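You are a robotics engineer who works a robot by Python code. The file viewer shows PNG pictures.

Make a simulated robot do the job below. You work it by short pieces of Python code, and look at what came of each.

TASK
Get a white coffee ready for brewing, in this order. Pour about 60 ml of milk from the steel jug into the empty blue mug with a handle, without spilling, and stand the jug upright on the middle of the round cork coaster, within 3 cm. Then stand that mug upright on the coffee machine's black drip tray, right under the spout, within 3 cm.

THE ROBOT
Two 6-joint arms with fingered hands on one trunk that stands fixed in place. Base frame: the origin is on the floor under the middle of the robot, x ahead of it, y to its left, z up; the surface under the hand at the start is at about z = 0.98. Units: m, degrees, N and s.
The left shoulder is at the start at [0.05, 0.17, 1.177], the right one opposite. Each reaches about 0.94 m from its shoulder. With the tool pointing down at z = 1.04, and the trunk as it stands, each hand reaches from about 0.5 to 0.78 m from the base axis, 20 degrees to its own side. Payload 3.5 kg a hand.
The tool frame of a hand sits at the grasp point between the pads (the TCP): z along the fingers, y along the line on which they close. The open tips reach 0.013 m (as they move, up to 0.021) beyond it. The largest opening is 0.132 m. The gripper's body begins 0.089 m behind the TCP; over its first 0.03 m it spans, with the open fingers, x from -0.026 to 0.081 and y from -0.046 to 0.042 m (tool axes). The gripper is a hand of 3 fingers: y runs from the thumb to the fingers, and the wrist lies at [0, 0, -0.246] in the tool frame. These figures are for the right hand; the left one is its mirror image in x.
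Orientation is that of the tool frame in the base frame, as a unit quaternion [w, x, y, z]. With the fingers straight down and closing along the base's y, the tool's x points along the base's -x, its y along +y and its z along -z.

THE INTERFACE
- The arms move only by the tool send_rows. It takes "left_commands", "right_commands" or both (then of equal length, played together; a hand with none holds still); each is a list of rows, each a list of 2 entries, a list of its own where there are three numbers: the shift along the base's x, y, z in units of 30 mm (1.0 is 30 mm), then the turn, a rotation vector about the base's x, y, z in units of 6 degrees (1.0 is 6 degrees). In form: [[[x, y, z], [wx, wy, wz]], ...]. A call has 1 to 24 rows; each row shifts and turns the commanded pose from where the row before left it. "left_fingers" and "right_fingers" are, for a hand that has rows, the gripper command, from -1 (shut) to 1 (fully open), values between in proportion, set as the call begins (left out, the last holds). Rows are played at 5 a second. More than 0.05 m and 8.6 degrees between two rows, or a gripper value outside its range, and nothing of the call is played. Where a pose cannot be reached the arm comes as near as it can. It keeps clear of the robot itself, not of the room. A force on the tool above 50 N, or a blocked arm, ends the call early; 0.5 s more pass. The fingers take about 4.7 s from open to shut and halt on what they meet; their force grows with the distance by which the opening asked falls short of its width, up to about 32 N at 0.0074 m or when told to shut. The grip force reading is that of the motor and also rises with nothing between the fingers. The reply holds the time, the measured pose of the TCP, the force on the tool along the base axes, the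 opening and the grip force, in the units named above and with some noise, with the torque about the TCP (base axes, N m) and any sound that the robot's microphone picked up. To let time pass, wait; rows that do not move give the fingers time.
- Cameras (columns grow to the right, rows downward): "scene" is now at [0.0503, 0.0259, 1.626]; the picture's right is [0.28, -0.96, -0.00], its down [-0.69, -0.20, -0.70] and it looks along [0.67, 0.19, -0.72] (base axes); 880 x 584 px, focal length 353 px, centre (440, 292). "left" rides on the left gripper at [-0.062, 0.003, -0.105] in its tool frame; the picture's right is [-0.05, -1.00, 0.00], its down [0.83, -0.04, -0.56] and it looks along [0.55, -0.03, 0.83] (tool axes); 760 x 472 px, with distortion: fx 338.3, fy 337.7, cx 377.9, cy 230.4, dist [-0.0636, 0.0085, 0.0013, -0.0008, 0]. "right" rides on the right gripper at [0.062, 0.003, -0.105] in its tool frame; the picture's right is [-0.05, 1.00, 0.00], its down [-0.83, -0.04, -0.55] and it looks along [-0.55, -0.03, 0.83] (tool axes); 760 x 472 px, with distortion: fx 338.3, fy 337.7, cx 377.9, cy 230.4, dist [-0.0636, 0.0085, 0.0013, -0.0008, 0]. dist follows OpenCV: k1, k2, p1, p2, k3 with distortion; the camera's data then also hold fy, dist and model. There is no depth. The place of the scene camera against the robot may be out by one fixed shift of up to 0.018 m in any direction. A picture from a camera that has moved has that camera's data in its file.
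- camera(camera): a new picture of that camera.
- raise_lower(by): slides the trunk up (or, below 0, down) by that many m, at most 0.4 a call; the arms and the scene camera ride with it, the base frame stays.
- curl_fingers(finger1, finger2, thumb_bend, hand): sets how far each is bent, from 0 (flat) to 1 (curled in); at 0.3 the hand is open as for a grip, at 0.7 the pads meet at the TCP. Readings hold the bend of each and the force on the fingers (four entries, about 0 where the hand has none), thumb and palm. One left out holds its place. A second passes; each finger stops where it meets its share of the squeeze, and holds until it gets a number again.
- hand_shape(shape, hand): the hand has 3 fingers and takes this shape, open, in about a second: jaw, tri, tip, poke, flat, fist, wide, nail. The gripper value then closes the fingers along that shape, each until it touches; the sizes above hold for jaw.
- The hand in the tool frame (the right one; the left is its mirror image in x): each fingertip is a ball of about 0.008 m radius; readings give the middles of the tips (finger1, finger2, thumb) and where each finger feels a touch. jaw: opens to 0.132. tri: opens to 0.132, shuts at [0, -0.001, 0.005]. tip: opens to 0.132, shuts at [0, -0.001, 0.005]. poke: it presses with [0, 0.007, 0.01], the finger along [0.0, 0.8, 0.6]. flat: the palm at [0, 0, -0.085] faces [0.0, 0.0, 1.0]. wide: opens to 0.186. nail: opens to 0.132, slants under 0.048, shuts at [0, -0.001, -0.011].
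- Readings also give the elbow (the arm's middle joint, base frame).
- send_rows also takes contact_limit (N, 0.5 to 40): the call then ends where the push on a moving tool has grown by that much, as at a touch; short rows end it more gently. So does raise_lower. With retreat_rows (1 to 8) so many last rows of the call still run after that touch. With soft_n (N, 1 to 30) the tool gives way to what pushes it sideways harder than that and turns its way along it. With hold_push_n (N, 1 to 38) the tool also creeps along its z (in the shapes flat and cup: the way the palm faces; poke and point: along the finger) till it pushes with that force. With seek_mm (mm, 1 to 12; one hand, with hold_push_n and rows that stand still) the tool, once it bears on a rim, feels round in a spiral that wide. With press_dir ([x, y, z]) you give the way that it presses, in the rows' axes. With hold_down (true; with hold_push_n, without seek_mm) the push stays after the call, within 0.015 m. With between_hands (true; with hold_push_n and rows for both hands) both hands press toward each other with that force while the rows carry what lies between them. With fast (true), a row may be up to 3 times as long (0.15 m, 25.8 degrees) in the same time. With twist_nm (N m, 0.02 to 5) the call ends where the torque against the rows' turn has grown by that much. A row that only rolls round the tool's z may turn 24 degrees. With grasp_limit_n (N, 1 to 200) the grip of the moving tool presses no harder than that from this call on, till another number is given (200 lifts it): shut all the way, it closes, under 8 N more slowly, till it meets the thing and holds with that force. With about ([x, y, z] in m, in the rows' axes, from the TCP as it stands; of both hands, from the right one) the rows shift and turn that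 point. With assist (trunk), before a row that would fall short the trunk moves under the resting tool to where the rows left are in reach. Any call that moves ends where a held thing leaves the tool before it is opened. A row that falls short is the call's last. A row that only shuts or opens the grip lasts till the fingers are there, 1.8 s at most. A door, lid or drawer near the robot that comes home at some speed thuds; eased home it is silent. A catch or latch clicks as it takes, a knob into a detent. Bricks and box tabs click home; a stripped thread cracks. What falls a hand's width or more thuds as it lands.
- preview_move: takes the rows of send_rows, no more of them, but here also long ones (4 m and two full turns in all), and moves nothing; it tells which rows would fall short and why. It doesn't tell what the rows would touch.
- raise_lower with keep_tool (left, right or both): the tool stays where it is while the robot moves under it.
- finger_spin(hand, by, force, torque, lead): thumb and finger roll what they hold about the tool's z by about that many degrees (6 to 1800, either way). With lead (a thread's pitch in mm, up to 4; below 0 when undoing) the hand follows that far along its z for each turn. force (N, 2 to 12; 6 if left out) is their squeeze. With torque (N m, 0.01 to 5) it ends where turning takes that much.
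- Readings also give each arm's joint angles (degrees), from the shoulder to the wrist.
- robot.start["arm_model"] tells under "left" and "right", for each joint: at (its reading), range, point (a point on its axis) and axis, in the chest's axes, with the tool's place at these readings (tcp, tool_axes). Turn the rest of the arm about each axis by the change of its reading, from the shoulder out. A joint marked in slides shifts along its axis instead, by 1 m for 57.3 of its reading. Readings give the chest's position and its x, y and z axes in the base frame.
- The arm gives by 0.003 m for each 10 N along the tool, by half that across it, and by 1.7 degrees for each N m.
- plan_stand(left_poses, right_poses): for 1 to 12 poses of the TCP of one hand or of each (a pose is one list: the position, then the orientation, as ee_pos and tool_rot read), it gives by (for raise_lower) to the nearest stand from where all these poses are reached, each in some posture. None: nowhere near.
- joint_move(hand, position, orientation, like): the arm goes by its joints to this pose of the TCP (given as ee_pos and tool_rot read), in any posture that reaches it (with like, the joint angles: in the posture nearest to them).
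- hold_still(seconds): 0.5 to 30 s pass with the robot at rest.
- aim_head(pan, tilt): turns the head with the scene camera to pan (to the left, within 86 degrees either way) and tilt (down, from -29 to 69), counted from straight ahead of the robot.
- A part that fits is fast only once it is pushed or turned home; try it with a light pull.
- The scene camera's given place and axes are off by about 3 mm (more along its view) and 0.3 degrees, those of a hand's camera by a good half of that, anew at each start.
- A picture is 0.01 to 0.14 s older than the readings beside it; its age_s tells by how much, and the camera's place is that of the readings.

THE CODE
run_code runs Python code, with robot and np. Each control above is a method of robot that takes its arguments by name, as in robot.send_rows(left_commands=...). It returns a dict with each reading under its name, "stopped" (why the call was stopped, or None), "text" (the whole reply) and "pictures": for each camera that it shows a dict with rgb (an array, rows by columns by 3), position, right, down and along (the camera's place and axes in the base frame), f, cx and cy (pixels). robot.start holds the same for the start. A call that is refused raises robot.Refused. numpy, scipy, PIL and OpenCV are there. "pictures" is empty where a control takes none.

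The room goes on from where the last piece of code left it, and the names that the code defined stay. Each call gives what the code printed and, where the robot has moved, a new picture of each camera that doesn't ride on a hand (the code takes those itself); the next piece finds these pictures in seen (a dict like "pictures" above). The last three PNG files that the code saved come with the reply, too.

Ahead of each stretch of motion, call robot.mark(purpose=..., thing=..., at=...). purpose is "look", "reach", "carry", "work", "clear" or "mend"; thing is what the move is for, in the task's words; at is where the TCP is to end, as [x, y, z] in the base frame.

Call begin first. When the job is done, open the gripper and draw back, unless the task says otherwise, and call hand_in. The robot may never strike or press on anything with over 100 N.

Request:
begin()

```text
The code runs in /workdir/runs/start0.
t: 0.0
left_ee_pos: [0.6832, 0.1695, 1.218]
left_tool_rot: [0.0, 0.0, 1.0, 0.0]
left_force: [-0.1, -0.7, -0.2]
left_torque: [-0.02, 0.0, -0.01]
left_width: 0.1321
left_grasp_force: 0.0
left_shape: jaw
left_bend: [0.3, 0.3, 0.3]
left_finger forces: [0.0, 0.0, 0.0, 0.0, 0.0, 0.0]
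left_fingertips: [[-0.0106, 0.074, 0.005], [0.0127, 0.0752, 0.0056], [0.0003, -0.0746, 0.0039]]
left_joint angles: [0.0, 114.5, 0.0, 15.8, 0.0, -114.5, 90.0]
left_elbow: [0.5929, 0.1694, 1.4219]
right_ee_pos: [0.6833, -0.1697, 1.2179]
right_tool_rot: [0.0, 0.001, 1.0, 0.0]
right_force: [0.7, -0.1, -0.2]
right_torque: [0.03, -0.03, 0.0]
right_width: 0.1322
right_grasp_force: 0.0
right_shape: jaw
right_bend: [0.3, 0.3, 0.3]
right_finger forces: [0.1, 0.1, 0.0, 0.1, 0.0, 0.1]
right_fingertips: [[0.0119, 0.0735, 0.005], [-0.0114, 0.0737, 0.005], [0.0, -0.0748, 0.0051]]
right_joint angles: [0.0, 114.6, 0.0, 15.8, 0.0, -114.6, -90.0]
right_elbow: [0.5907, -0.1696, 1.4263]
trunk travel left (down, up): [-0.662, 0.048]
chest position: [0.001, -0.0, 1.1758]
chest axes: [[1.0, 0.0, -0.0004], [0.0, 1.0, 0.0], [0.0004, 0.0, 1.0]]
head pan, tilt: [16.1, 45.7]
at 0 s; pictures: scene
```

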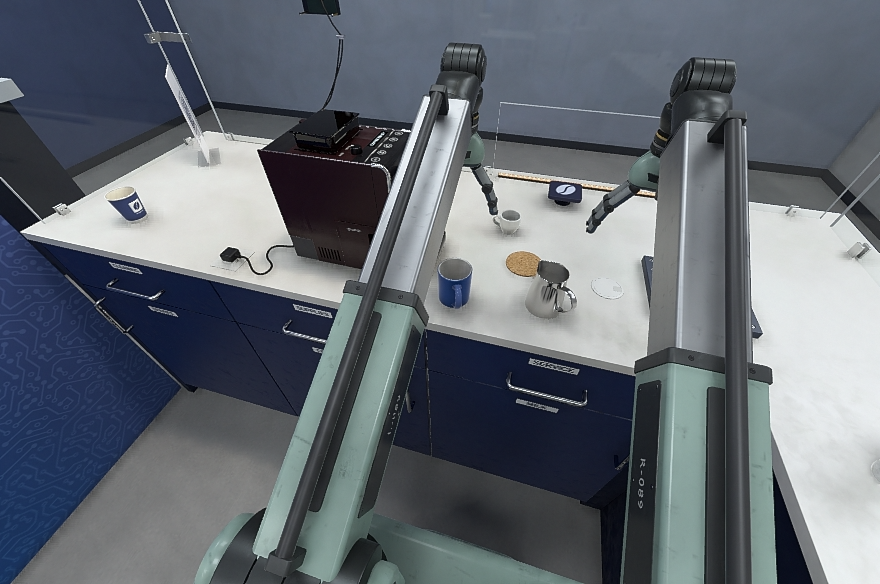

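```python
import json, cv2
from PIL import Image
print(robot.start.keys())
print(json.dumps(robot.start["arm_model"],default=lambda o:np.array(o).tolist()))
S=robot.start["pictures"]["scene"]
print({k:v for k,v in S.items() if k!='rgb'})
L=robot.camera(camera="left")["pictures"]["left"]
R=robot.camera(camera="right")["pictures"]["right"]
for P in (L,R): print({k:v for k,v in P.items() if k!='rgb'})
Image.fromarray(L['rgb']).save('L0.png');Image.fromarray(R['rgb']).save('R0.png')
def crop(P,box,s,name):
    im=Image.fromarray(P['rgb']).crop(box); im=im.resize((im.width*s,im.height*s),Image.LANCZOS); im.save(name)
crop(S,(400,170,680,350),5,'S0c.png')
```

```text
dict_keys(['stopped', 'text', 't', 'left_ee_pos', 'left_tool_rot', 'left_force', 'left_torque', 'left_width', 'left_grasp_force', 'left_shape', 'left_bend', 'left_finger forces', 'left_fingertips', 'left_joint angles', 'left_elbow', 'right_ee_pos', 'right_tool_rot', 'right_force', 'right_torque', 'right_width', 'right_grasp_force', 'right_shape', 'right_bend', 'right_finger forces', 'right_fingertips', 'right_joint angles', 'right_elbow', 'trunk travel left (down, up)', 'chest position', 'chest axes', 'head pan, tilt', 'pictures', 'arm_model'])
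{"left": {"at": [0.0, 114.54, 0.01, 15.76, 0.0, -114.53, 90.0], "range": [[-107.0, 107.0], [38.0, 138.0], [0.0, 0.0], [0.0, 16.0], [-164.0, 164.0], [-115.0, 115.0], [-172.0, 172.0]], "point": [[0.0496, 0.17, -0.1293], [0.0495, 0.17, 0.0007], [0.3224, 0.17, 0.1254], [0.5908, 0.17, 0.2481], [0.5908, 0.17, 0.2481], [0.6817, 0.17, 0.2896], [0.6818, 0.17, 0.2246]], "axis": [[-0.0004, 0.0, 1.0], [0.0, -1.0, 0.0], [0.0, 0.0, 0.0], [0.9095, 0.0, 0.4156], [-0.9095, 0.0, -0.4156], [0.0, -1.0, 0.0], [-0.0005, 0.0, 1.0]], "slides": [false, false, false, true, false, false, false], "tcp": [0.6818, 0.17, 0.0433], "tool_axes": [[-1.0, 0.0, -0.0005], [0.0, 1.0, 0.0], [0.0005, 0.0, -1.0]]}, "right": {"at": [0.0, 114.6, 0.0, 15.79, 0.0, -114.59, -90.0], "range": [[-107.0, 107.0], [38.0, 138.0], [0.0, 0.0], [0.0, 16.0], [-164.0, 164.0], [-115.0, 115.0], [-172.0, 172.0]], "point": [[0.0496, -0.17, -0.1293], [0.0495, -0.17, 0.0007], [0.3222, -0.17, 0.1257], [0.5909, -0.17, 0.2488], [0.5909, -0.17, 0.2488], [0.6818, -0.17, 0.2905], [0.6818, -0.17, 0.2255]], "axis": [[0.0004, 0.0, -1.0], [0.0, -1.0, 0.0], [0.0, 0.0, 0.0], [0.9091, 0.0, 0.4166], [0.9091, 0.0, 0.4166], [0.0, -1.0, 0.0], [0.0005, 0.0, -1.0]], "slides": [false, false, false, true, false, false, false], "tcp": [0.6819, -0.17, 0.0441], "tool_axes": [[-1.0, 0.0001, -0.0005], [0.0001, 1.0, 0.0], [0.0005, 0.0, -1.0]]}}
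{'position': array([0.0503, 0.0259, 1.626 ]), 'right': array([ 2.776e-01, -9.607e-01, -1.000e-04]), 'down': array([-0.6883, -0.1988, -0.6976]), 'along': array([ 0.6702,  0.1937, -0.7164]), 'f': 352.8, 'cx': 440.0, 'cy': 292.0, 'age_s': 0.039}
{'position': array([0.7468, 0.1734, 1.3242]), 'right': array([ 5.160e-02, -9.987e-01,  3.000e-04]), 'down': array([-0.8306, -0.0428,  0.5552]), 'along': array([-0.5544, -0.0289, -0.8317]), 'f': 338.3, 'cx': 377.9, 'cy': 230.4, 'fy': 337.7, 'dist': array([-0.0636,  0.0085,  0.0013, -0.0008,  0.    ]), 'model': 'radial', 'age_s': 0.018}
{'position': array([ 0.6202, -0.1676,  1.3243]), 'right': array([ 0.052 ,  0.9986, -0.    ]), 'down': array([ 0.8304, -0.0433,  0.5555]), 'along': array([ 0.5547, -0.0288, -0.8315]), 'f': 338.3, 'cx': 377.9, 'cy': 230.4, 'fy': 337.7, 'dist': array([-0.0636,  0.0085,  0.0013, -0.0008,  0.    ]), 'model': 'radial', 'age_s': 0.043}
at 0 s; pictures: L0.png, R0.png, S0c.png
```

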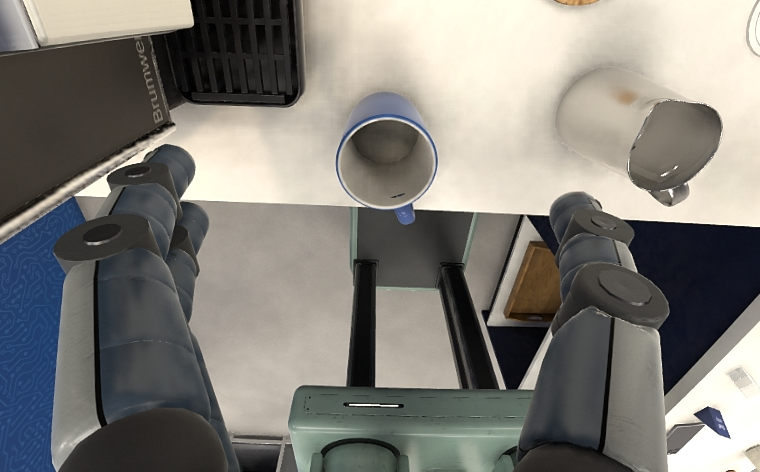

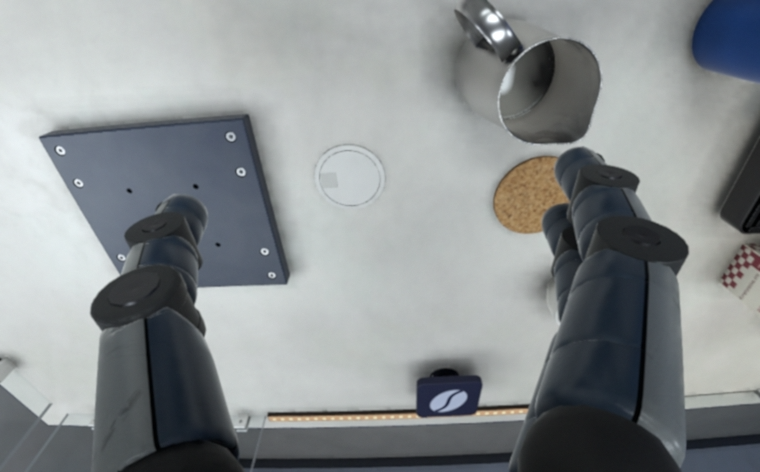

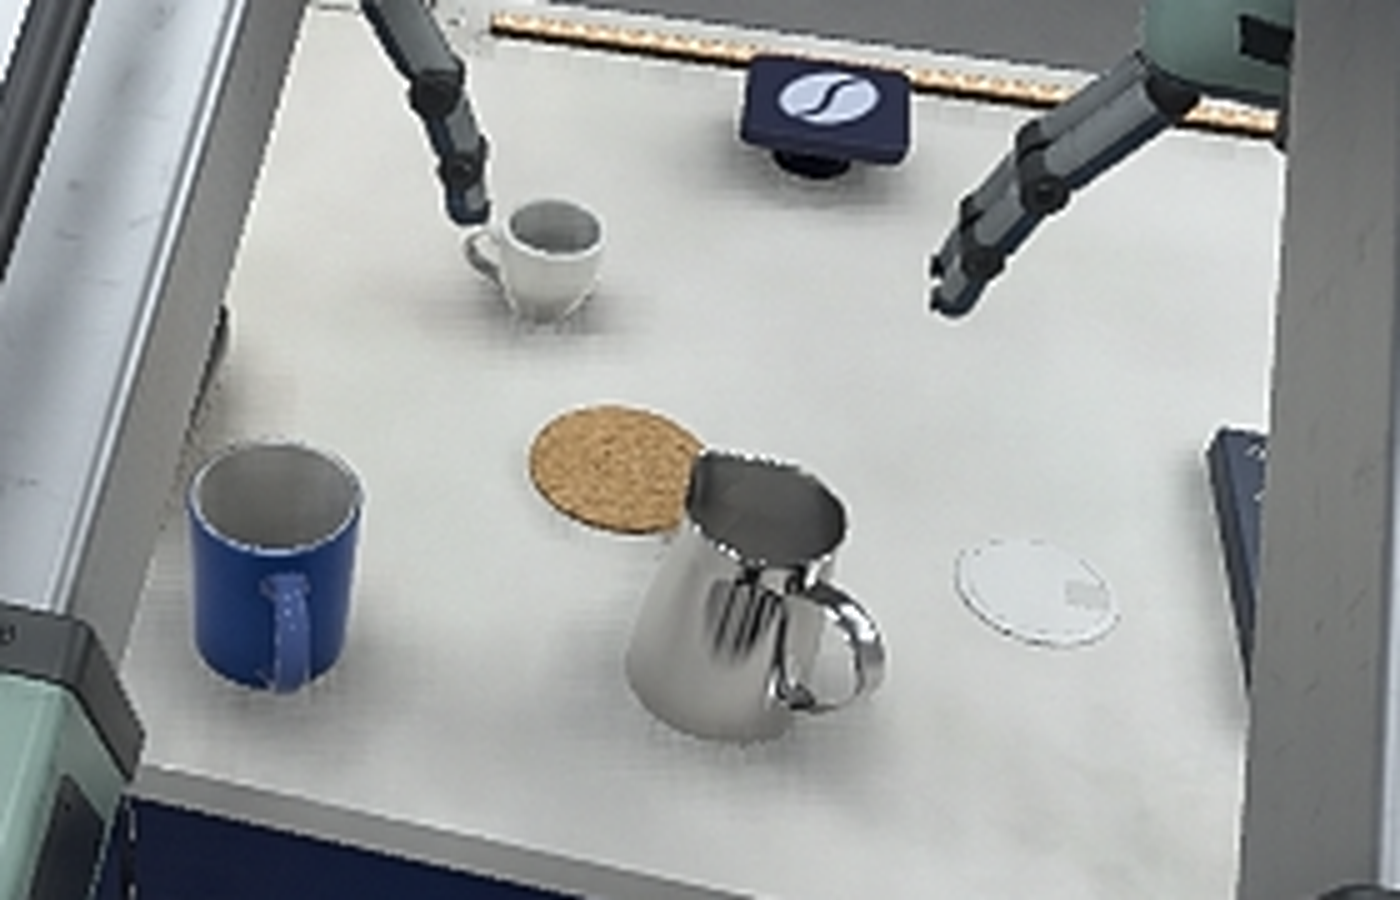

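```python
from scipy.spatial.transform import Rotation as Rot
from scipy.optimize import least_squares
def ray(P,u,v):
    if 'dist' in P:
        K=np.array([[P['f'],0,P['cx']],[0,P['fy'],P['cy']],[0,0,1.]])
        x,y=cv2.undistortPoints(np.array([[[u,v]]],float),K,np.array(P['dist'],float)).ravel()
    else: x,y=(u-P['cx'])/P['f'],(v-P['cy'])/P['f']
    d=np.array(P['right'])*x+np.array(P['down'])*y+np.array(P['along'])
    return np.array(P['position']),d/np.linalg.norm(d)
def onz(P,u,v,z):
    o,d=ray(P,u,v); return o+d*(z-o[2])/d[2]
def proj(P,X):
    X=np.atleast_2d(X)-np.array(P['position'])
    c=np.stack([X@P['right'],X@P['down'],X@P['along']],1)
    x,y=c[:,0]/c[:,2],c[:,1]/c[:,2]
    if 'dist' in P:
        k1,k2,p1,p2,k3=P['dist'];r2=x*x+y*y;g=1+k1*r2+k2*r2**2+k3*r2**3
        x,y=x*g+2*p1*x*y+p2*(r2+2*x*x),y*g+p1*(r2+2*y*y)+2*p2*x*y
    return np.stack([P['cx']+P['f']*x,P['cy']+P.get('fy',P['f'])*y],1)
def tri(*obs):
    A=np.zeros((3,3));b=np.zeros(3);rs=[]
    for P,u,v in obs:
        o,d=ray(P,u,v);M=np.eye(3)-np.outer(d,d);A+=M;b+=M@o;rs.append((o,M))
    X=np.linalg.solve(A,b);return X,[np.linalg.norm(M@(X-o)) for o,M in rs]
from PIL import ImageDraw
def crop(P,box,s,name,pts=None,grid=20,gamma=1.0):
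    a=P['rgb']
    if gamma!=1: a=(255*(a/255.)**gamma).astype(np.uint8)
    im=Image.fromarray(a).crop(box); im=im.resize((im.width*s,im.height*s),Image.BICUBIC)
    d=ImageDraw.Draw(im)
    if grid:
        for u in range(-(-box[0]//grid)*grid,box[2],grid):
            x=(u-box[0]+.5)*s; d.line([x,0,x,10],fill=(255,0,0)); d.text((x+2,10),str(u),fill=(255,0,0))
            for v in range(-(-box[1]//grid)*grid,box[3],grid):
                y=(v-box[1]+.5)*s; d.line([x-2,y,x+2,y],fill=(255,0,0)); d.line([x,y-2,x,y+2],fill=(255,0,0))
        for v in range(-(-box[1]//grid)*grid,box[3],grid):
            y=(v-box[1]+.5)*s; d.line([0,y,10,y],fill=(255,0,0)); d.text((12,y-5),str(v),fill=(255,0,0))
    if pts is not None:
        for u,v in pts:
            x=(u-box[0]+.5)*s;y=(v-box[1]+.5)*s; d.ellipse([x-1.5,y-1.5,x+1.5,y+1.5],fill=(0,255,0))
    im.save(name)
crop(L,(540,50,740,220),6,'a.png');crop(R,(430,0,630,240),5,'b.png');crop(L,(140,0,460,240),4,'c.png',gamma=0.7)
```

```text
at 0 s; pictures: a.png, b.png, c.png
```

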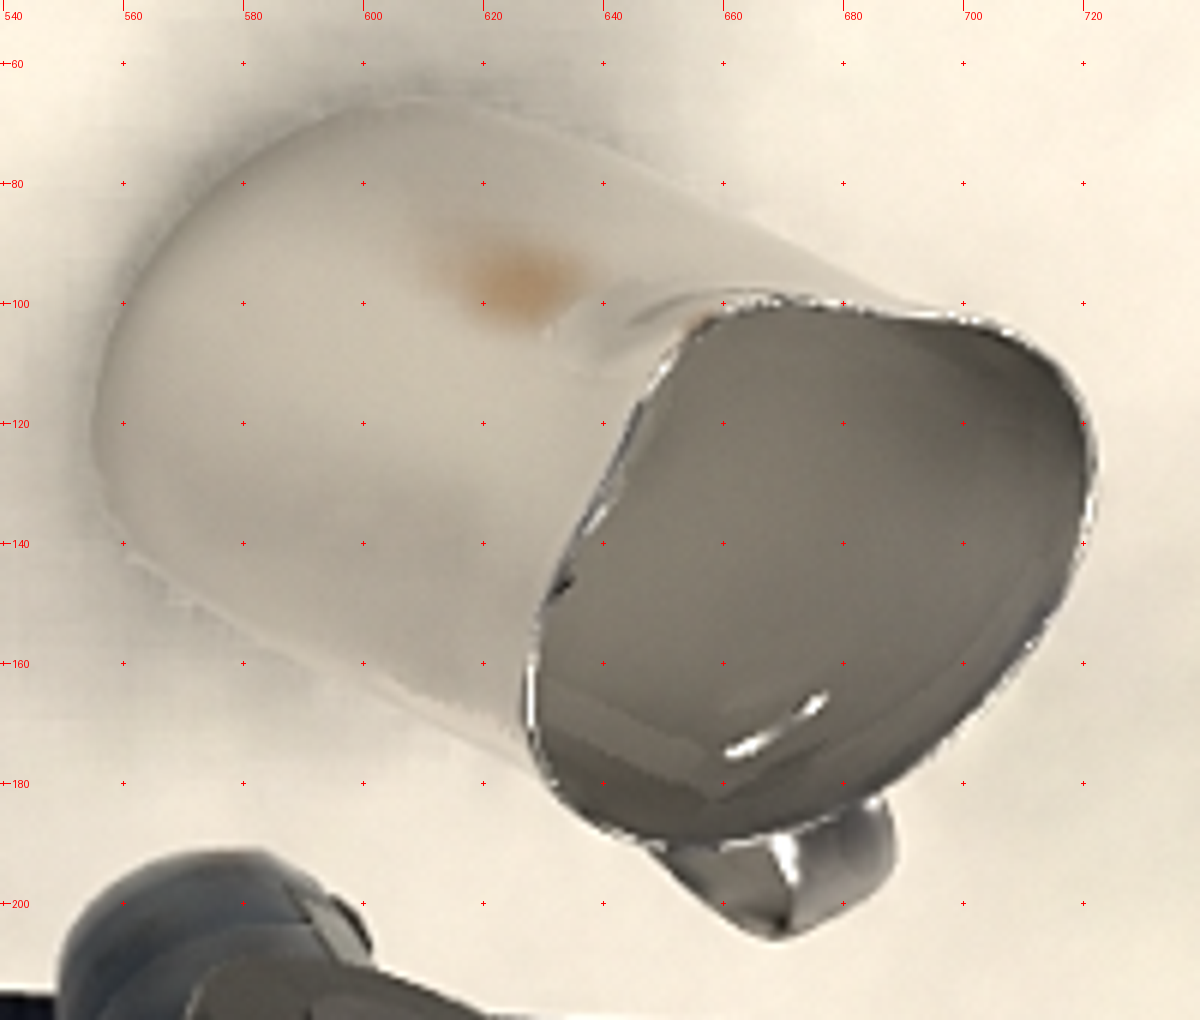

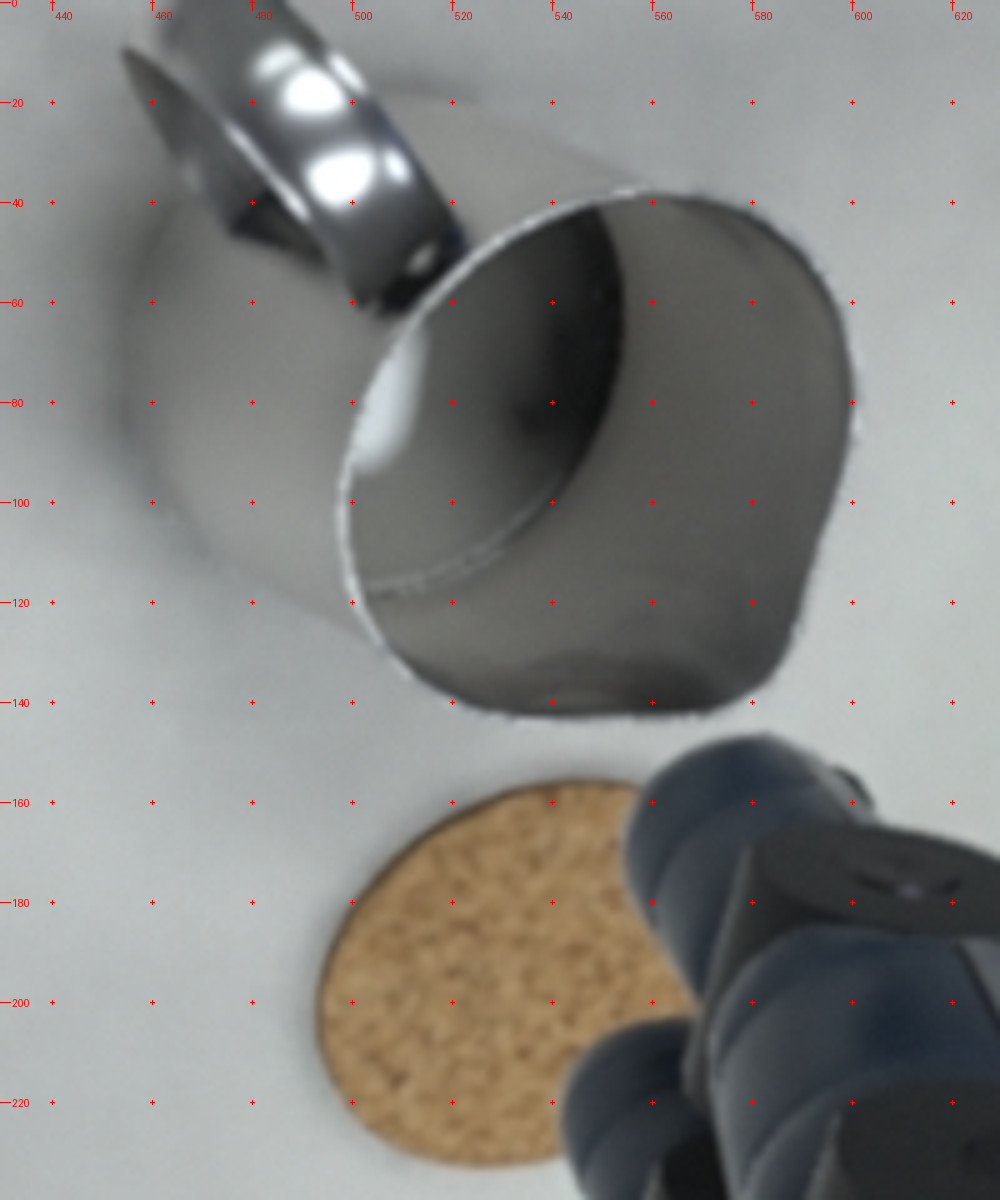

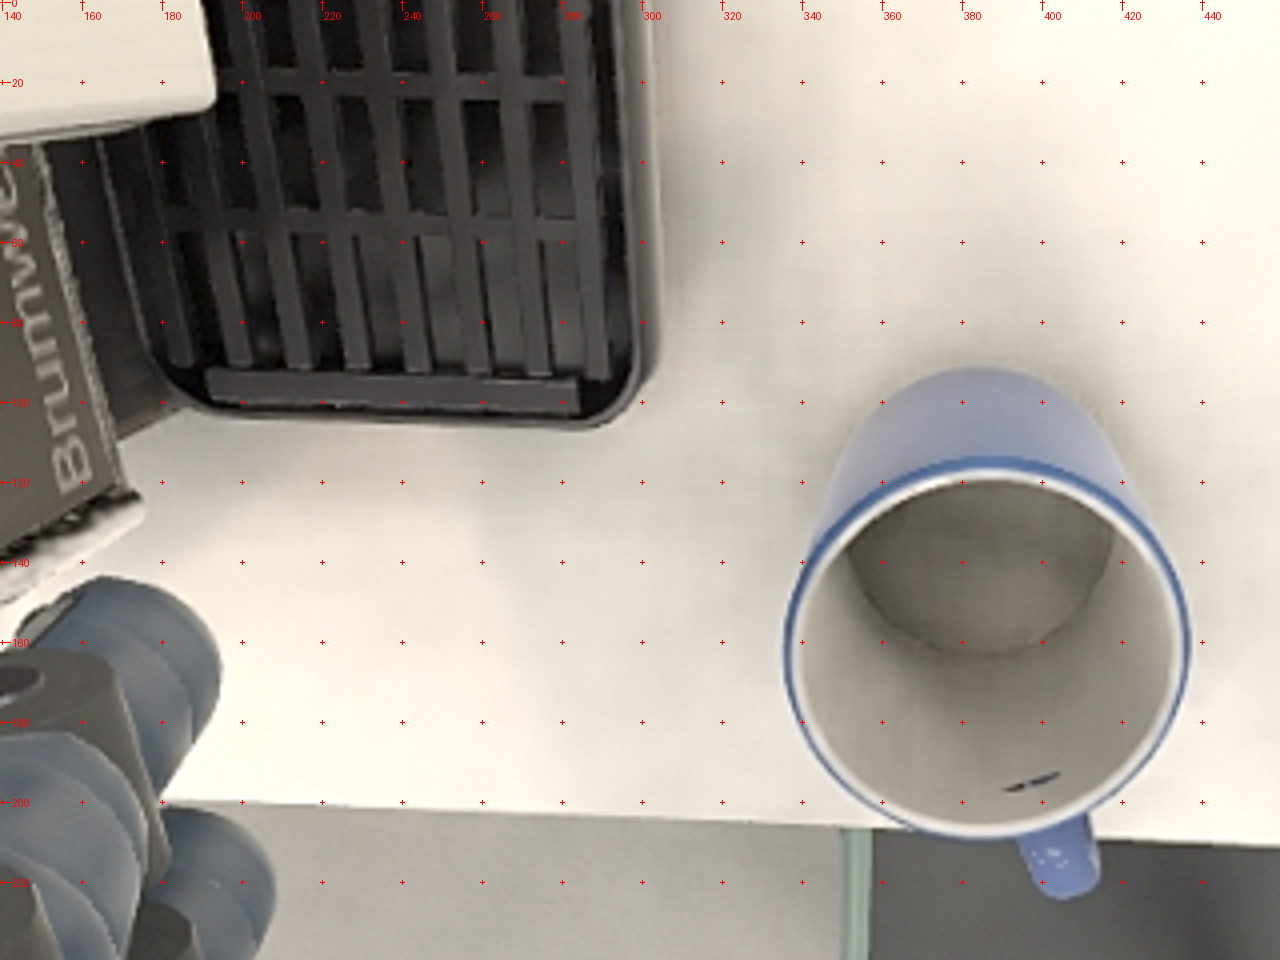

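```python
crop(S,(425,240,595,330),8,'a.png',grid=10)
print('spout',tri((L,657,102),(R,584,136)))
jl=[(722,127),(719,143),(711,157),(700,170),(687,180),(670,188),(655,190.5),(640,187.5),(631,179),(627.5,167),(718,115),(708,105)]
jr=[(498,103),(501,83),(511,65),(526,50),(541,42),(560,38),(580,42),(593,54),(600,75),(502,121),(512,134)]
for z in (1.06,1.07,1.08,1.09,1.10):
    out=[]
    for P,pp in ((L,jl),(R,jr)):
        X=np.array([onz(P,u,v,z)[:2] for u,v in pp])
        f=least_squares(lambda c:np.linalg.norm(X-c[:2],axis=1)-c[2],[*X.mean(0),.04])
        out.append((f.x.round(4),np.abs(f.fun).max().round(4)))
    print(z,out)
def circ(P,pp,z):
    X=np.array([onz(P,u,v,z)[:2] for u,v in pp])
    f=least_squares(lambda c:np.linalg.norm(X-c[:2],axis=1)-c[2],[*X.mean(0),.04]);return f.x.round(4),np.abs(f.fun).max().round(4)
jb=[(556,132),(555,120),(558,104),(567,88),(580,76),(595,68),(610,65.5)]
ib=[(503,118),(515,116),(530,109),(542,97),(550,82),(554,63),(552,48)]
for z in (.97,.98,.99,1.0,1.02): print(z,circ(L,jb,z),circ(R,ib,z))
ml=[(335.5,162),(341,139),(360,119.5),(385,113.5),(410,119.5),(430,138),(437,161),(430,186),(412,203),(386,209),(360,202),(342,186)]
for z in (1.06,1.07,1.08,1.09): print(z,circ(L,ml,z))
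mb=[(354,106),(362,98),(373,92.5),(385,91),(398,93.5),(408,100),(416,110)]
for z in (.97,.98,.99): print(z,circ(L,mb,z))
co=[(493,202),(497,186),(508,172),(525,160),(545,155.5),(497,220),(510,230),(527,233),(540,231)]
for z in (.97,.98,.99): print(z,circ(R,co,z))
```

```text
spout (array([ 0.70540873, -0.02285612,  1.08838538]), [np.float64(0.002625920561142917), np.float64(0.0026259205611430265)])
1.06 [(array([ 0.6669, -0.0821,  0.0394]), np.float64(0.0004)), (array([ 0.679 , -0.041 ,  0.0386]), np.float64(0.0004))]
1.07 [(array([ 0.6699, -0.0725,  0.0379]), np.float64(0.0004)), (array([ 0.6768, -0.0458,  0.0371]), np.float64(0.0003))]
1.08 [(array([ 0.6729, -0.0628,  0.0364]), np.float64(0.0004)), (array([ 0.6745, -0.0506,  0.0357]), np.float64(0.0003))]
1.09 [(array([ 0.676 , -0.0531,  0.0349]), np.float64(0.0004)), (array([ 0.6723, -0.0554,  0.0342]), np.float64(0.0003))]
1.1 [(array([ 0.679 , -0.0435,  0.0334]), np.float64(0.0004)), (array([ 0.6701, -0.0602,  0.0327]), np.float64(0.0003))]
0.97 (array([ 0.6736, -0.0608,  0.0446]), np.float64(0.0004)) (array([ 0.6782, -0.0416,  0.0439]), np.float64(0.0005))
0.98 (array([ 0.6757, -0.0542,  0.0434]), np.float64(0.0004)) (array([ 0.6765, -0.0452,  0.0427]), np.float64(0.0004))
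0.99 (array([ 0.6777, -0.0476,  0.0421]), np.float64(0.0004)) (array([ 0.6749, -0.0487,  0.0414]), np.float64(0.0004))
1.0 (array([ 0.6798, -0.041 ,  0.0409]), np.float64(0.0004)) (array([ 0.6732, -0.0523,  0.0402]), np.float64(0.0004))
1.02 (array([ 0.6839, -0.0277,  0.0383]), np.float64(0.0004)) (array([ 0.67  , -0.0594,  0.0377]), np.float64(0.0004))
1.06 (array([0.6366, 0.1608, 0.0425]), np.float64(0.0008))
1.07 (array([0.6407, 0.1612, 0.0409]), np.float64(0.0007))
1.08 (array([0.6449, 0.1617, 0.0393]), np.float64(0.0007))
1.09 (array([0.6491, 0.1622, 0.0377]), np.float64(0.0007))
0.97 (array([0.6398, 0.1617, 0.0385]), np.float64(0.0002))
0.98 (array([0.6428, 0.162 , 0.0374]), np.float64(0.0002))
0.99 (array([0.6459, 0.1624, 0.0363]), np.float64(0.0002))
0.97 (array([0.818 , 0.0123, 0.0525]), np.float64(0.0005))
0.98 (array([0.8124, 0.0072, 0.051 ]), np.float64(0.0005))
0.99 (array([0.8068, 0.0021, 0.0496]), np.float64(0.0005))
at 0 s; pictures: a.png
```

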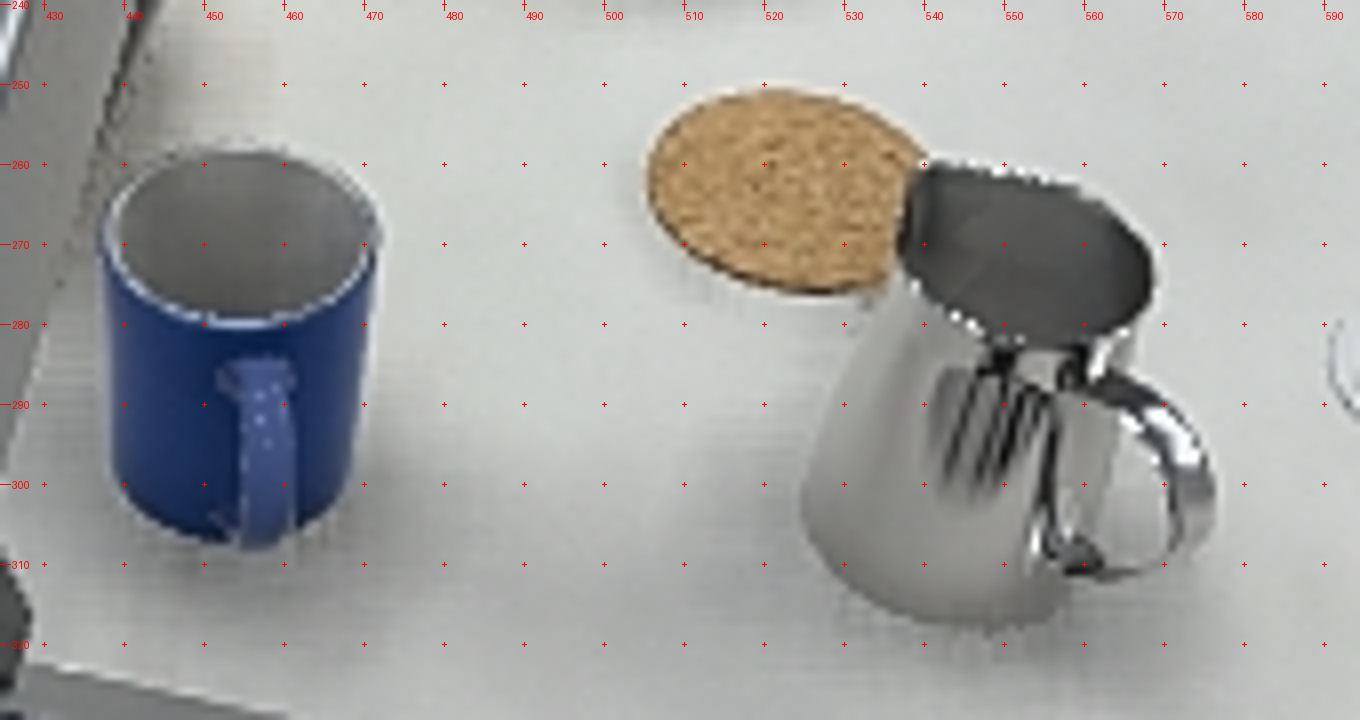

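```python
sm=[(437,269),(441,262.5),(454,258),(467,262),(472,269),(467,277),(455,280.3),(442,277)]
sj=[(569,274),(566,267.5),(560,263.5),(566,280.5),(557,283.3),(548,281.5),(541,277)]
sc=[(505.3,262),(509,254.5),(521,250.5),(533,254),(510,271),(525,275.5),(539,258.5)]
sjb=[(524.5,303),(528,310),(536,315.5),(547,317.7),(555,316)]
def shifted(P,d): Q=dict(P);Q['position']=np.array(P['position'])+d;return Q
def res(p):
    dS=p[:3];jx,jy,jz,jr_,mx,my,mz,mr,cx,cy,cr,zt,jbr,mbr=p[3:17];dL=p[17:20];dR=p[20:23]
    S2,L2,R2=shifted(S,dS),shifted(L,dL),shifted(R,dR);r=[]
    for P,pp,c,z,rr in ((L2,jl,(jx,jy),jz,jr_),(R2,jr,(jx,jy),jz,jr_),(S2,sj,(jx,jy),jz,jr_),(L2,ml,(mx,my),mz,mr),(S2,sm,(mx,my),mz,mr),(R2,co,(cx,cy),zt+.004,cr),(S2,sc,(cx,cy),zt+.004,cr),(L2,jb,(jx,jy),zt+.002,jbr),(S2,sjb,(jx,jy),zt+.002,jbr),(L2,mb,(mx,my),zt+.003,mbr)):
        r+=[np.linalg.norm(onz(P,u,v,z)[:2]-c)-rr for u,v in pp]
    return np.r_[r,dL*.4,dR*.4,dS*.06]
f=least_squares(res,[0,0,0,.674,-.054,1.088,.035,.643,.16,1.075,.04,.81,0,.05,.98,.043,.038]+[0]*6)
print(f.x.round(4),np.abs(f.fun).max())
dS=f.x[:3];S2=shifted(S,dS);J=f.x[3:5];M=f.x[7:9];C=f.x[11:13]
def onplane(P,u,v,p0,n):
    o,d=ray(P,u,v);return o+d*((np.array(p0)-o)@n)/(d@n)
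for P,u,v in ((L,657,102),(R,584,136),(S2,540,260)):
    X=onz(P,u,v,f.x[5])[:2]-J;print('spout',np.linalg.norm(X),np.degrees(np.arctan2(X[1],X[0])))
h=np.radians(45);e=np.array([np.cos(h),np.sin(h),0]);n=np.array([-np.sin(h),np.cos(h),0])
for u,v in ((562,286),(568,287),(573,292),(576,300),(574,308),(565,312)):
    X=onplane(S2,u,v,np.r_[J,0]-n*.008,n);print('handle',((X-np.r_[J,0])@e).round(4),X[2].round(4))
for u,v in ((502,60),(523,48),(476,25),(502,15),(462,8),(486,0)):
    print([ (((onz(R,u,v,z)-np.r_[J,0])@e).round(4),((onz(R,u,v,z)-np.r_[J,0])@n).round(4)) for z in (1.06,1.07,1.08)])
print('mug handle',tri((L,404,214),(S2,458,288)),onz(L,406,224,1.055))
print('edge',onz(L,200,199.5,.98),onz(L,450,211,.98))
print('tray',[onz(L,u,v,1.0).round(3) for u,v in ((195,103),(290,106),(299,90),(297,0),(165,35))])
print('machine',[onz(S2,u,v,.98).round(3) for u,v in ((297,256),(360,269))])
crop(S,(240,90,480,300),5,'a.png',gamma=.7);crop(R,(640,60,760,330),4,'b.png',gamma=.6);crop(L,(0,0,260,260),4,'c.png',gamma=.7)
```

```text
[ 4.0000e-04  0.0000e+00 -9.6000e-03  6.7480e-01 -5.3300e-02  1.0880e+00
  3.5100e-02  6.4090e-01  1.6150e-01  1.0718e+00  3.9800e-02  8.1390e-01
  8.5000e-03  5.1300e-02  9.7770e-01  4.2800e-02  3.8200e-02 -1.4000e-03
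 -3.0000e-04 -1.9000e-03  1.3000e-03  3.0000e-04  2.1000e-03] 0.002681091376653698
spout 0.04385234777876979 41.347835953515734
spout 0.042160653495975496 48.09421405021419
spout 0.04419252317530112 43.122244503837656
handle -0.0296 1.0649
handle -0.0447 1.075
handle -0.0605 1.0736
handle -0.0742 1.0613
handle -0.0769 1.0382
handle -0.0598 1.0076
[(np.float64(-0.0337), np.float64(-0.0043)), (np.float64(-0.0369), np.float64(-0.0057)), (np.float64(-0.0402), np.float64(-0.0072))]
[(np.float64(-0.0291), np.float64(0.011)), (np.float64(-0.0325), np.float64(0.0089)), (np.float64(-0.0359), np.float64(0.0069))]
[(np.float64(-0.0646), np.float64(-0.0028)), (np.float64(-0.0667), np.float64(-0.0043)), (np.float64(-0.0688), np.float64(-0.0057))]
[(np.float64(-0.0564), np.float64(0.0134)), (np.float64(-0.0588), np.float64(0.0113)), (np.float64(-0.0612), np.float64(0.0091))]
[(np.float64(-0.0793), np.float64(-0.0026)), (np.float64(-0.0809), np.float64(-0.0041)), (np.float64(-0.0824), np.float64(-0.0056))]
[(np.float64(-0.0712), np.float64(0.0115)), (np.float64(-0.073), np.float64(0.0094)), (np.float64(-0.0749), np.float64(0.0074))]
mug handle (array([0.59156264, 0.14124269, 1.06267452]), [np.float64(0.0005123024482828853), np.float64(0.00051230244828291)]) [0.57600221 0.13788797 1.055     ]
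edge [0.55038093 0.37177184 0.98      ] [0.54936197 0.07772003 0.98      ]
tray [array([0.666, 0.341, 1.   ]), array([0.666, 0.251, 1.   ]), array([0.681, 0.242, 1.   ]), array([0.752, 0.239, 1.   ]), array([0.724, 0.355, 1.   ])]
machine [array([0.67 , 0.621, 0.98 ]), array([0.669, 0.429, 0.98 ])]
at 0 s; pictures: a.png, b.png, c.png
```

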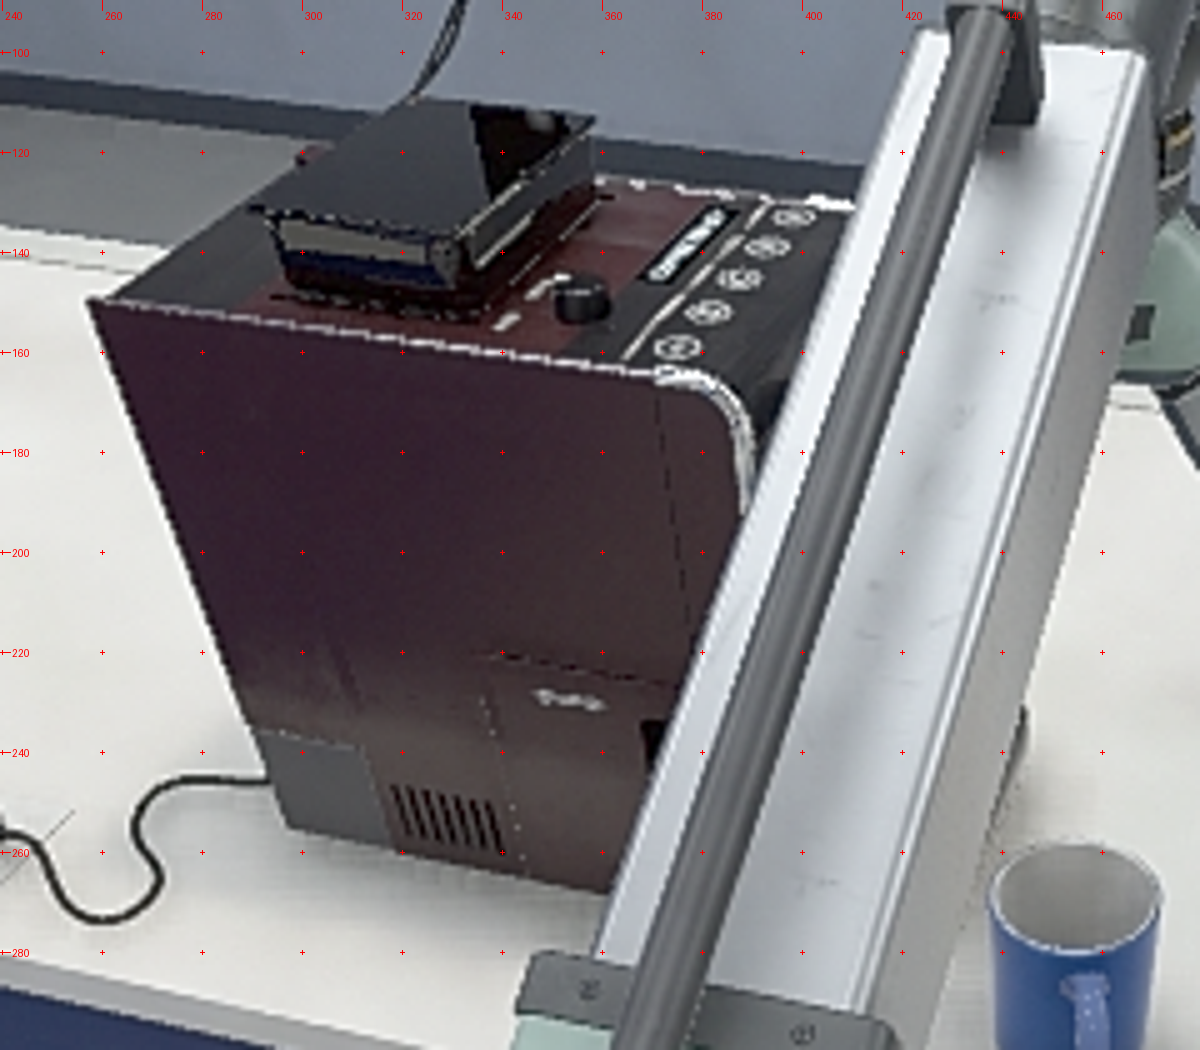

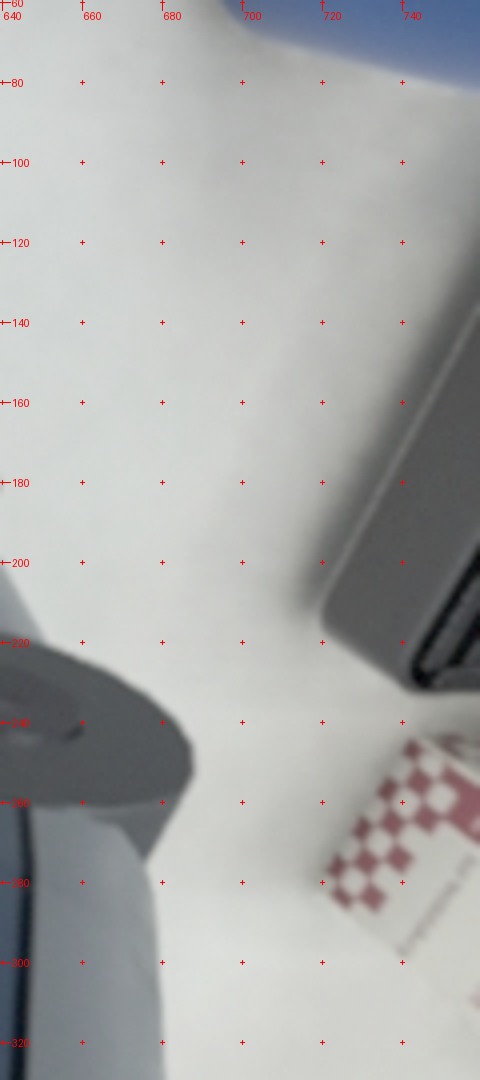

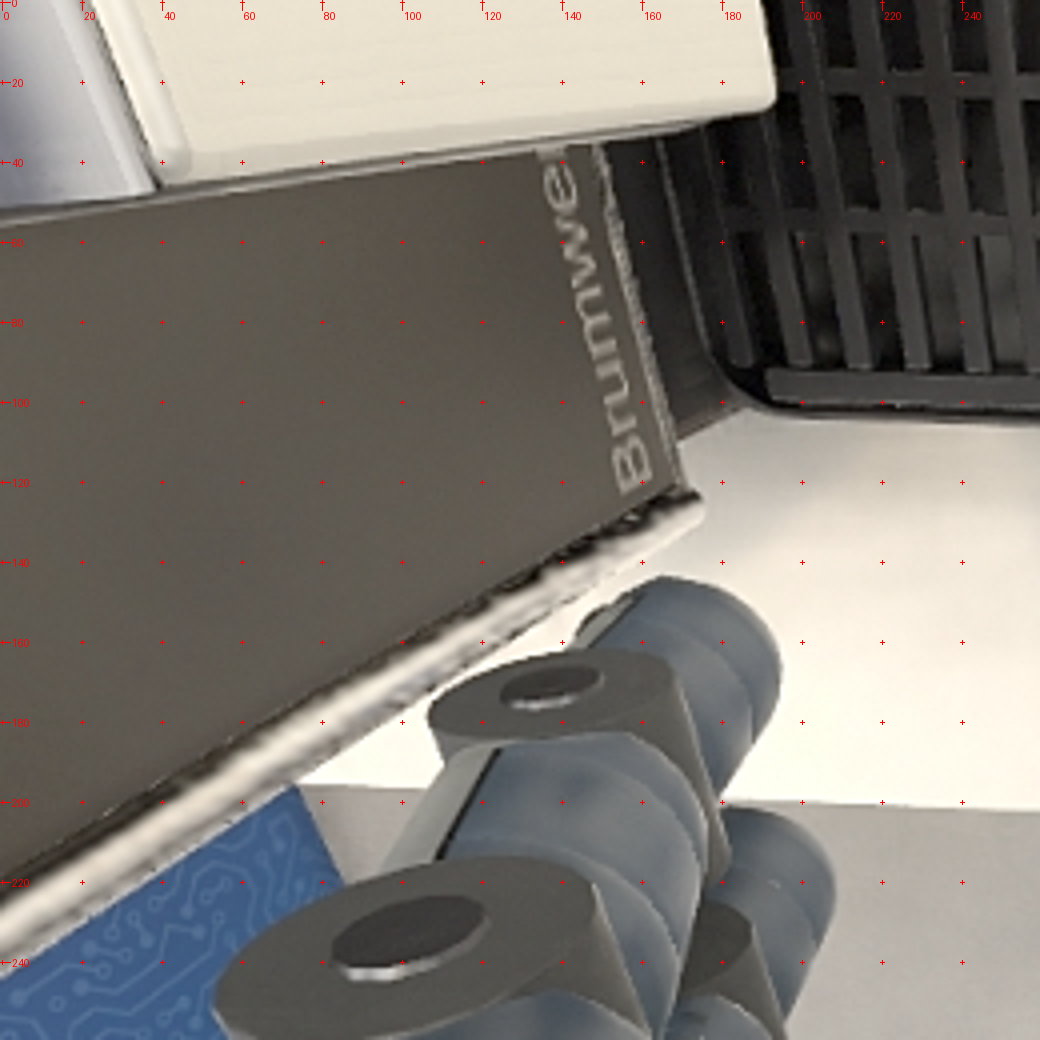

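```python
def ori(hand,head,pitch):
    h,p=np.radians([head,pitch]);z=np.array([np.cos(h)*np.cos(p),np.sin(h)*np.cos(p),-np.sin(p)])
    up=np.array([np.cos(h)*np.sin(p),np.sin(h)*np.sin(p),np.cos(p)])
    x=up if hand=='right' else -up
    return Rot.from_matrix(np.stack([x,np.cross(z,x),z],1))
def ev(h): return np.array([np.cos(np.radians(h)),np.sin(np.radians(h)),0])
def pose(r,hand):
    q=r[hand+'_tool_rot'];return np.array(r[hand+'_ee_pos']),Rot.from_quat([q[1],q[2],q[3],q[0]])
def rows(p0,path):
    out=[];p,Q=p0
    for p1,Q1 in path:
        out.append([((p1-p)/.03).tolist(),(np.degrees((Q1*Q.inv()).as_rotvec())/6).tolist()]);p,Q=p1,Q1
    return out
def ease(n,a=.25):
    t=(np.arange(n)+.5)/n;v=np.minimum(1,np.minimum(t,1-t)/a);return np.cumsum(v)/v.sum()
def bez(P,s):
    P=[np.array(p,float) for p in P]
    while len(P)>1:P=[a*(1-s)+b*s for a,b in zip(P,P[1:])]
    return P[0]
def show(r,hands=('left','right')):
    print('t',r['t'],'stopped',r['stopped'])
    for h in hands:
        p,Q=pose(r,h);z=Q.apply([0,0,1]);y=Q.apply([0,1,0])
        print(h,p,'head %.1f pitch %.1f ytilt %.1f'%(np.degrees(np.arctan2(z[1],z[0])),-np.degrees(np.arcsin(z[2])),np.degrees(np.arcsin(y[2]))),'F',r[h+'_force'],'T',r[h+'_torque'],'w',r[h+'_width'],'g',r[h+'_grasp_force'],'q',r[h+'_joint angles'])
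def mx(rw): return max(np.linalg.norm(a)*.03 for a,b in rw),max(np.linalg.norm(b)*6 for a,b in rw)
print('front corner',onplane(L,172,125,[.668,0,0],np.array([1.,0,0])),'top',onplane(S2,372,165,[.668,0,0],np.array([1.,0,0])),'tray far',onz(R,720,213,.98))
last=robot.start
J3=np.r_[J,1.03];M3=np.r_[M,1.072]
Lp=np.r_[M,1.18]-.137*ev(-45)
l0=pose(last,'left');r0=pose(last,'right')
Rp=np.r_[J,1.15]-.065*ev(45)
ss=ease(24,.15)
lpath=[(bez([l0[0],[.59,.19,1.21],Lp],s),ori('left',-45*s,90-55*s)) for s in ss]
rpath=[(bez([r0[0],[.63,-.14,1.22],Rp],s),ori('right',180-135*s,90-50*s)) for s in ss]
lr,rr=rows(l0,lpath),rows(r0,rpath);print(mx(lr),mx(rr),Lp,Rp)
print(robot.preview_move(left_commands=lr,right_commands=rr)['text'])
```

```text
front corner [0.668      0.32419803 1.07460408] top [0.668      0.34754062 1.28415959] tray far [0.84515752 0.25310088 0.98      ]
(np.float64(0.008963576869393908), np.float64(3.4757967836409565)) (np.float64(0.007177200927816228), np.float64(7.041139585904825)) [0.54401547 0.25837999 1.18      ] [ 0.62886125 -0.09927205  1.15      ]
right hand would fall short: row 3, 4, 5, 6, 7, 8, 9, 10 (row 3: joint 3, 5 at its end (1 is at the shoulder); short by 0.005 m and 5.0 degrees; another posture of the arm reaches the last pose; with assist the robot looks for a place from which the rows are in reach)
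left fingertips at the last pose, as now bent (base frame): [[0.603, 0.303, 1.188], [0.593, 0.313, 1.168], [0.492, 0.203, 1.179]]
right fingertips at the last pose, as now bent (base frame): [[0.689, -0.144, 1.158], [0.678, -0.155, 1.14], [0.577, -0.044, 1.149]]
at 0 s; pictures: scene
```

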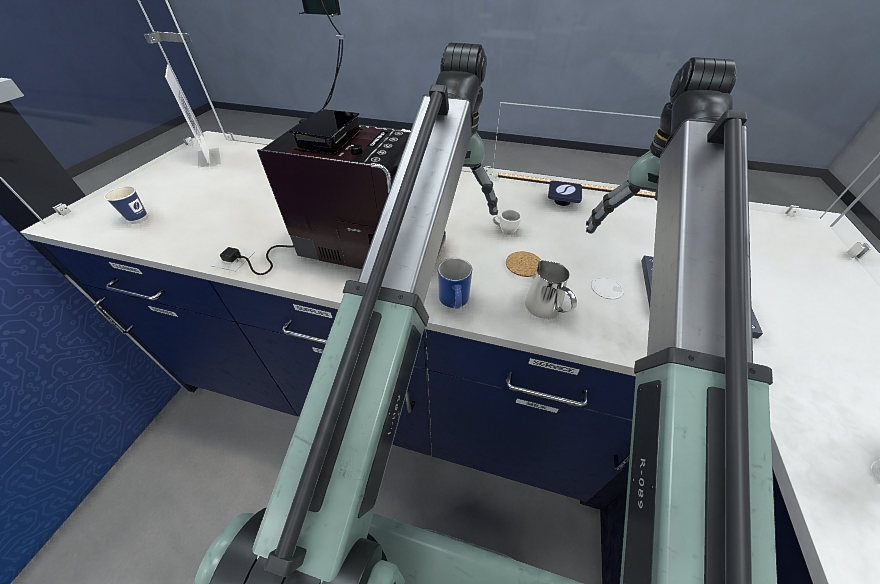

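```python
rpath=[(bez([r0[0],[.64,-.135,1.21],Rp],s),ori('right',45,90-50*s)*Rot.from_euler('z',-135*(1-s),degrees=True)) for s in ss]
rr=rows(r0,rpath);print(mx(rr))
t=robot.preview_move(left_commands=lr,right_commands=rr)['text'];print(t)
def cam(n): return robot.camera(camera=n)['pictures'][n]
if 'fall short' not in t:
    robot.mark(purpose='reach',thing='steel jug',at=Rp.tolist())
    last=robot.send_rows(left_commands=lr,right_commands=rr);show(last)
    L1,R1=cam('left'),cam('right')
    Image.fromarray(L1['rgb']).save('a.png');Image.fromarray(R1['rgb']).save('b.png')
```

```text
(np.float64(0.006429929777358158), np.float64(7.04113958590482))
every row is in reach
left fingertips at the last pose, as now bent (base frame): [[0.603, 0.303, 1.188], [0.593, 0.313, 1.168], [0.492, 0.203, 1.179]]
right fingertips at the last pose, as now bent (base frame): [[0.688, -0.144, 1.158], [0.678, -0.155, 1.14], [0.577, -0.044, 1.149]]
t 5.8 stopped None
left [0.5434 0.2583 1.1826] head -44.8 pitch 34.9 ytilt 0.1 F [0.7, 0.4, 0.8] T [0.0, 0.0, -0.01] w 0.1321 g 0.1 q [33.5, 109.2, 0.0, 1.3, 53.5, -91.7, 22.2]
right [ 0.6276 -0.0998  1.1528] head 44.8 pitch 40.1 ytilt 0.1 F [-0.4, -0.2, -0.8] T [-0.02, -0.01, 0.01] w 0.1322 g 0.0 q [8.0, 106.7, 0.0, 2.8, 39.1, -75.1, 37.6]
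at 6 s; pictures: scene, a.png, b.png
```

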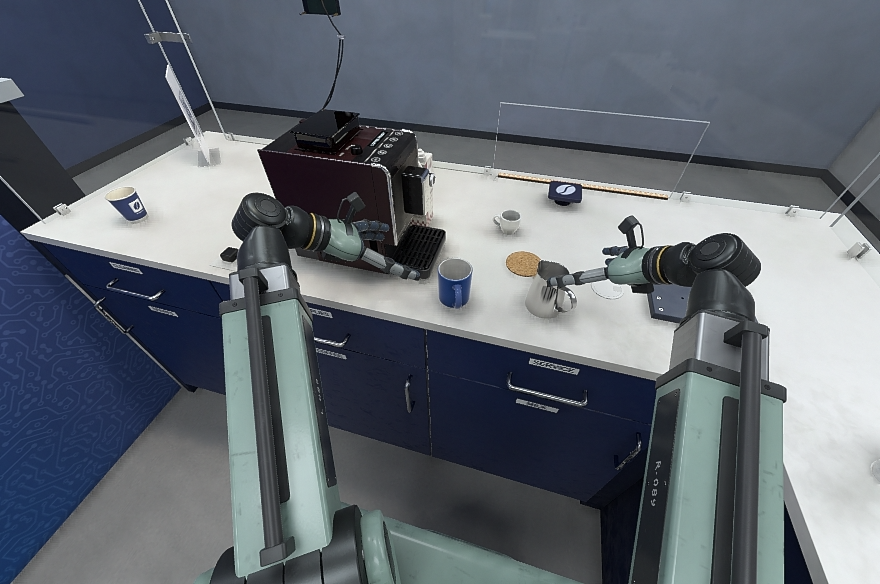

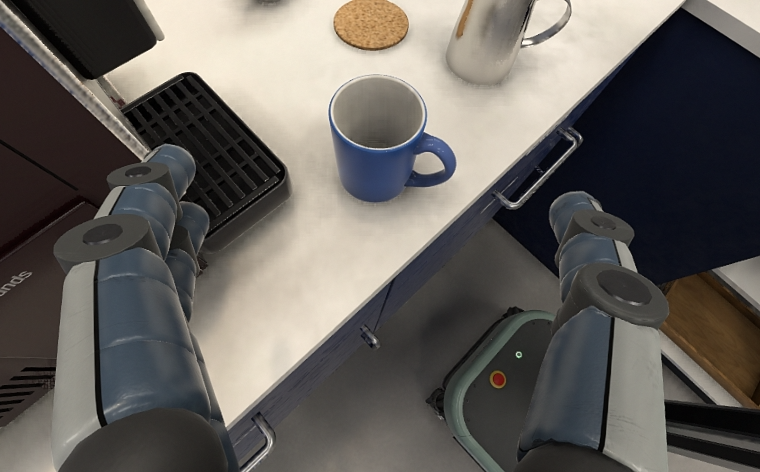

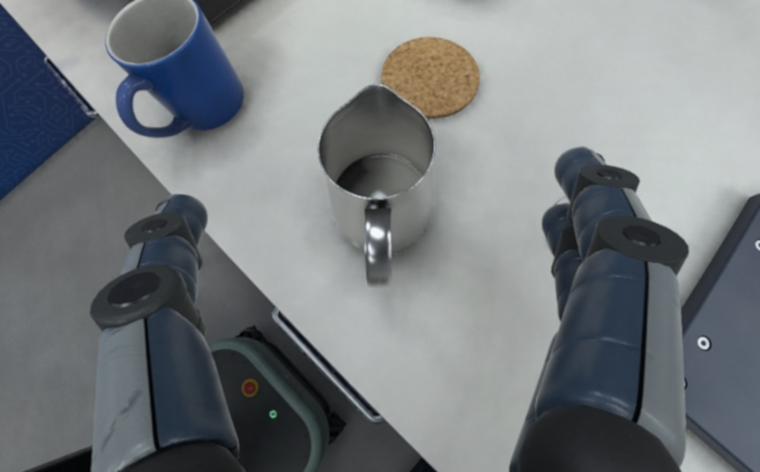

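```python
S1=shifted(seen['scene'],dS)
def ring(c,z,r,n=36): a=np.linspace(0,2*np.pi,n,endpoint=False);return np.stack([c[0]+r*np.cos(a),c[1]+r*np.sin(a),z+0*a],1)
crop(R1,(300,25,500,295),4,'a.png',pts=np.r_[proj(R1,ring(J,1.088,.035)),proj(R1,ring(C,.982,.051)),proj(R1,ring(J,1.005,.040,18))],gamma=.7)
crop(L1,(310,60,470,210),7,'b.png',pts=np.r_[proj(L1,ring(M,1.072,.04))],grid=10)
crop(S1,(370,130,470,290),7,'c.png',grid=10,gamma=.6)
```

```text
at 6 s; pictures: a.png, b.png, c.png
```

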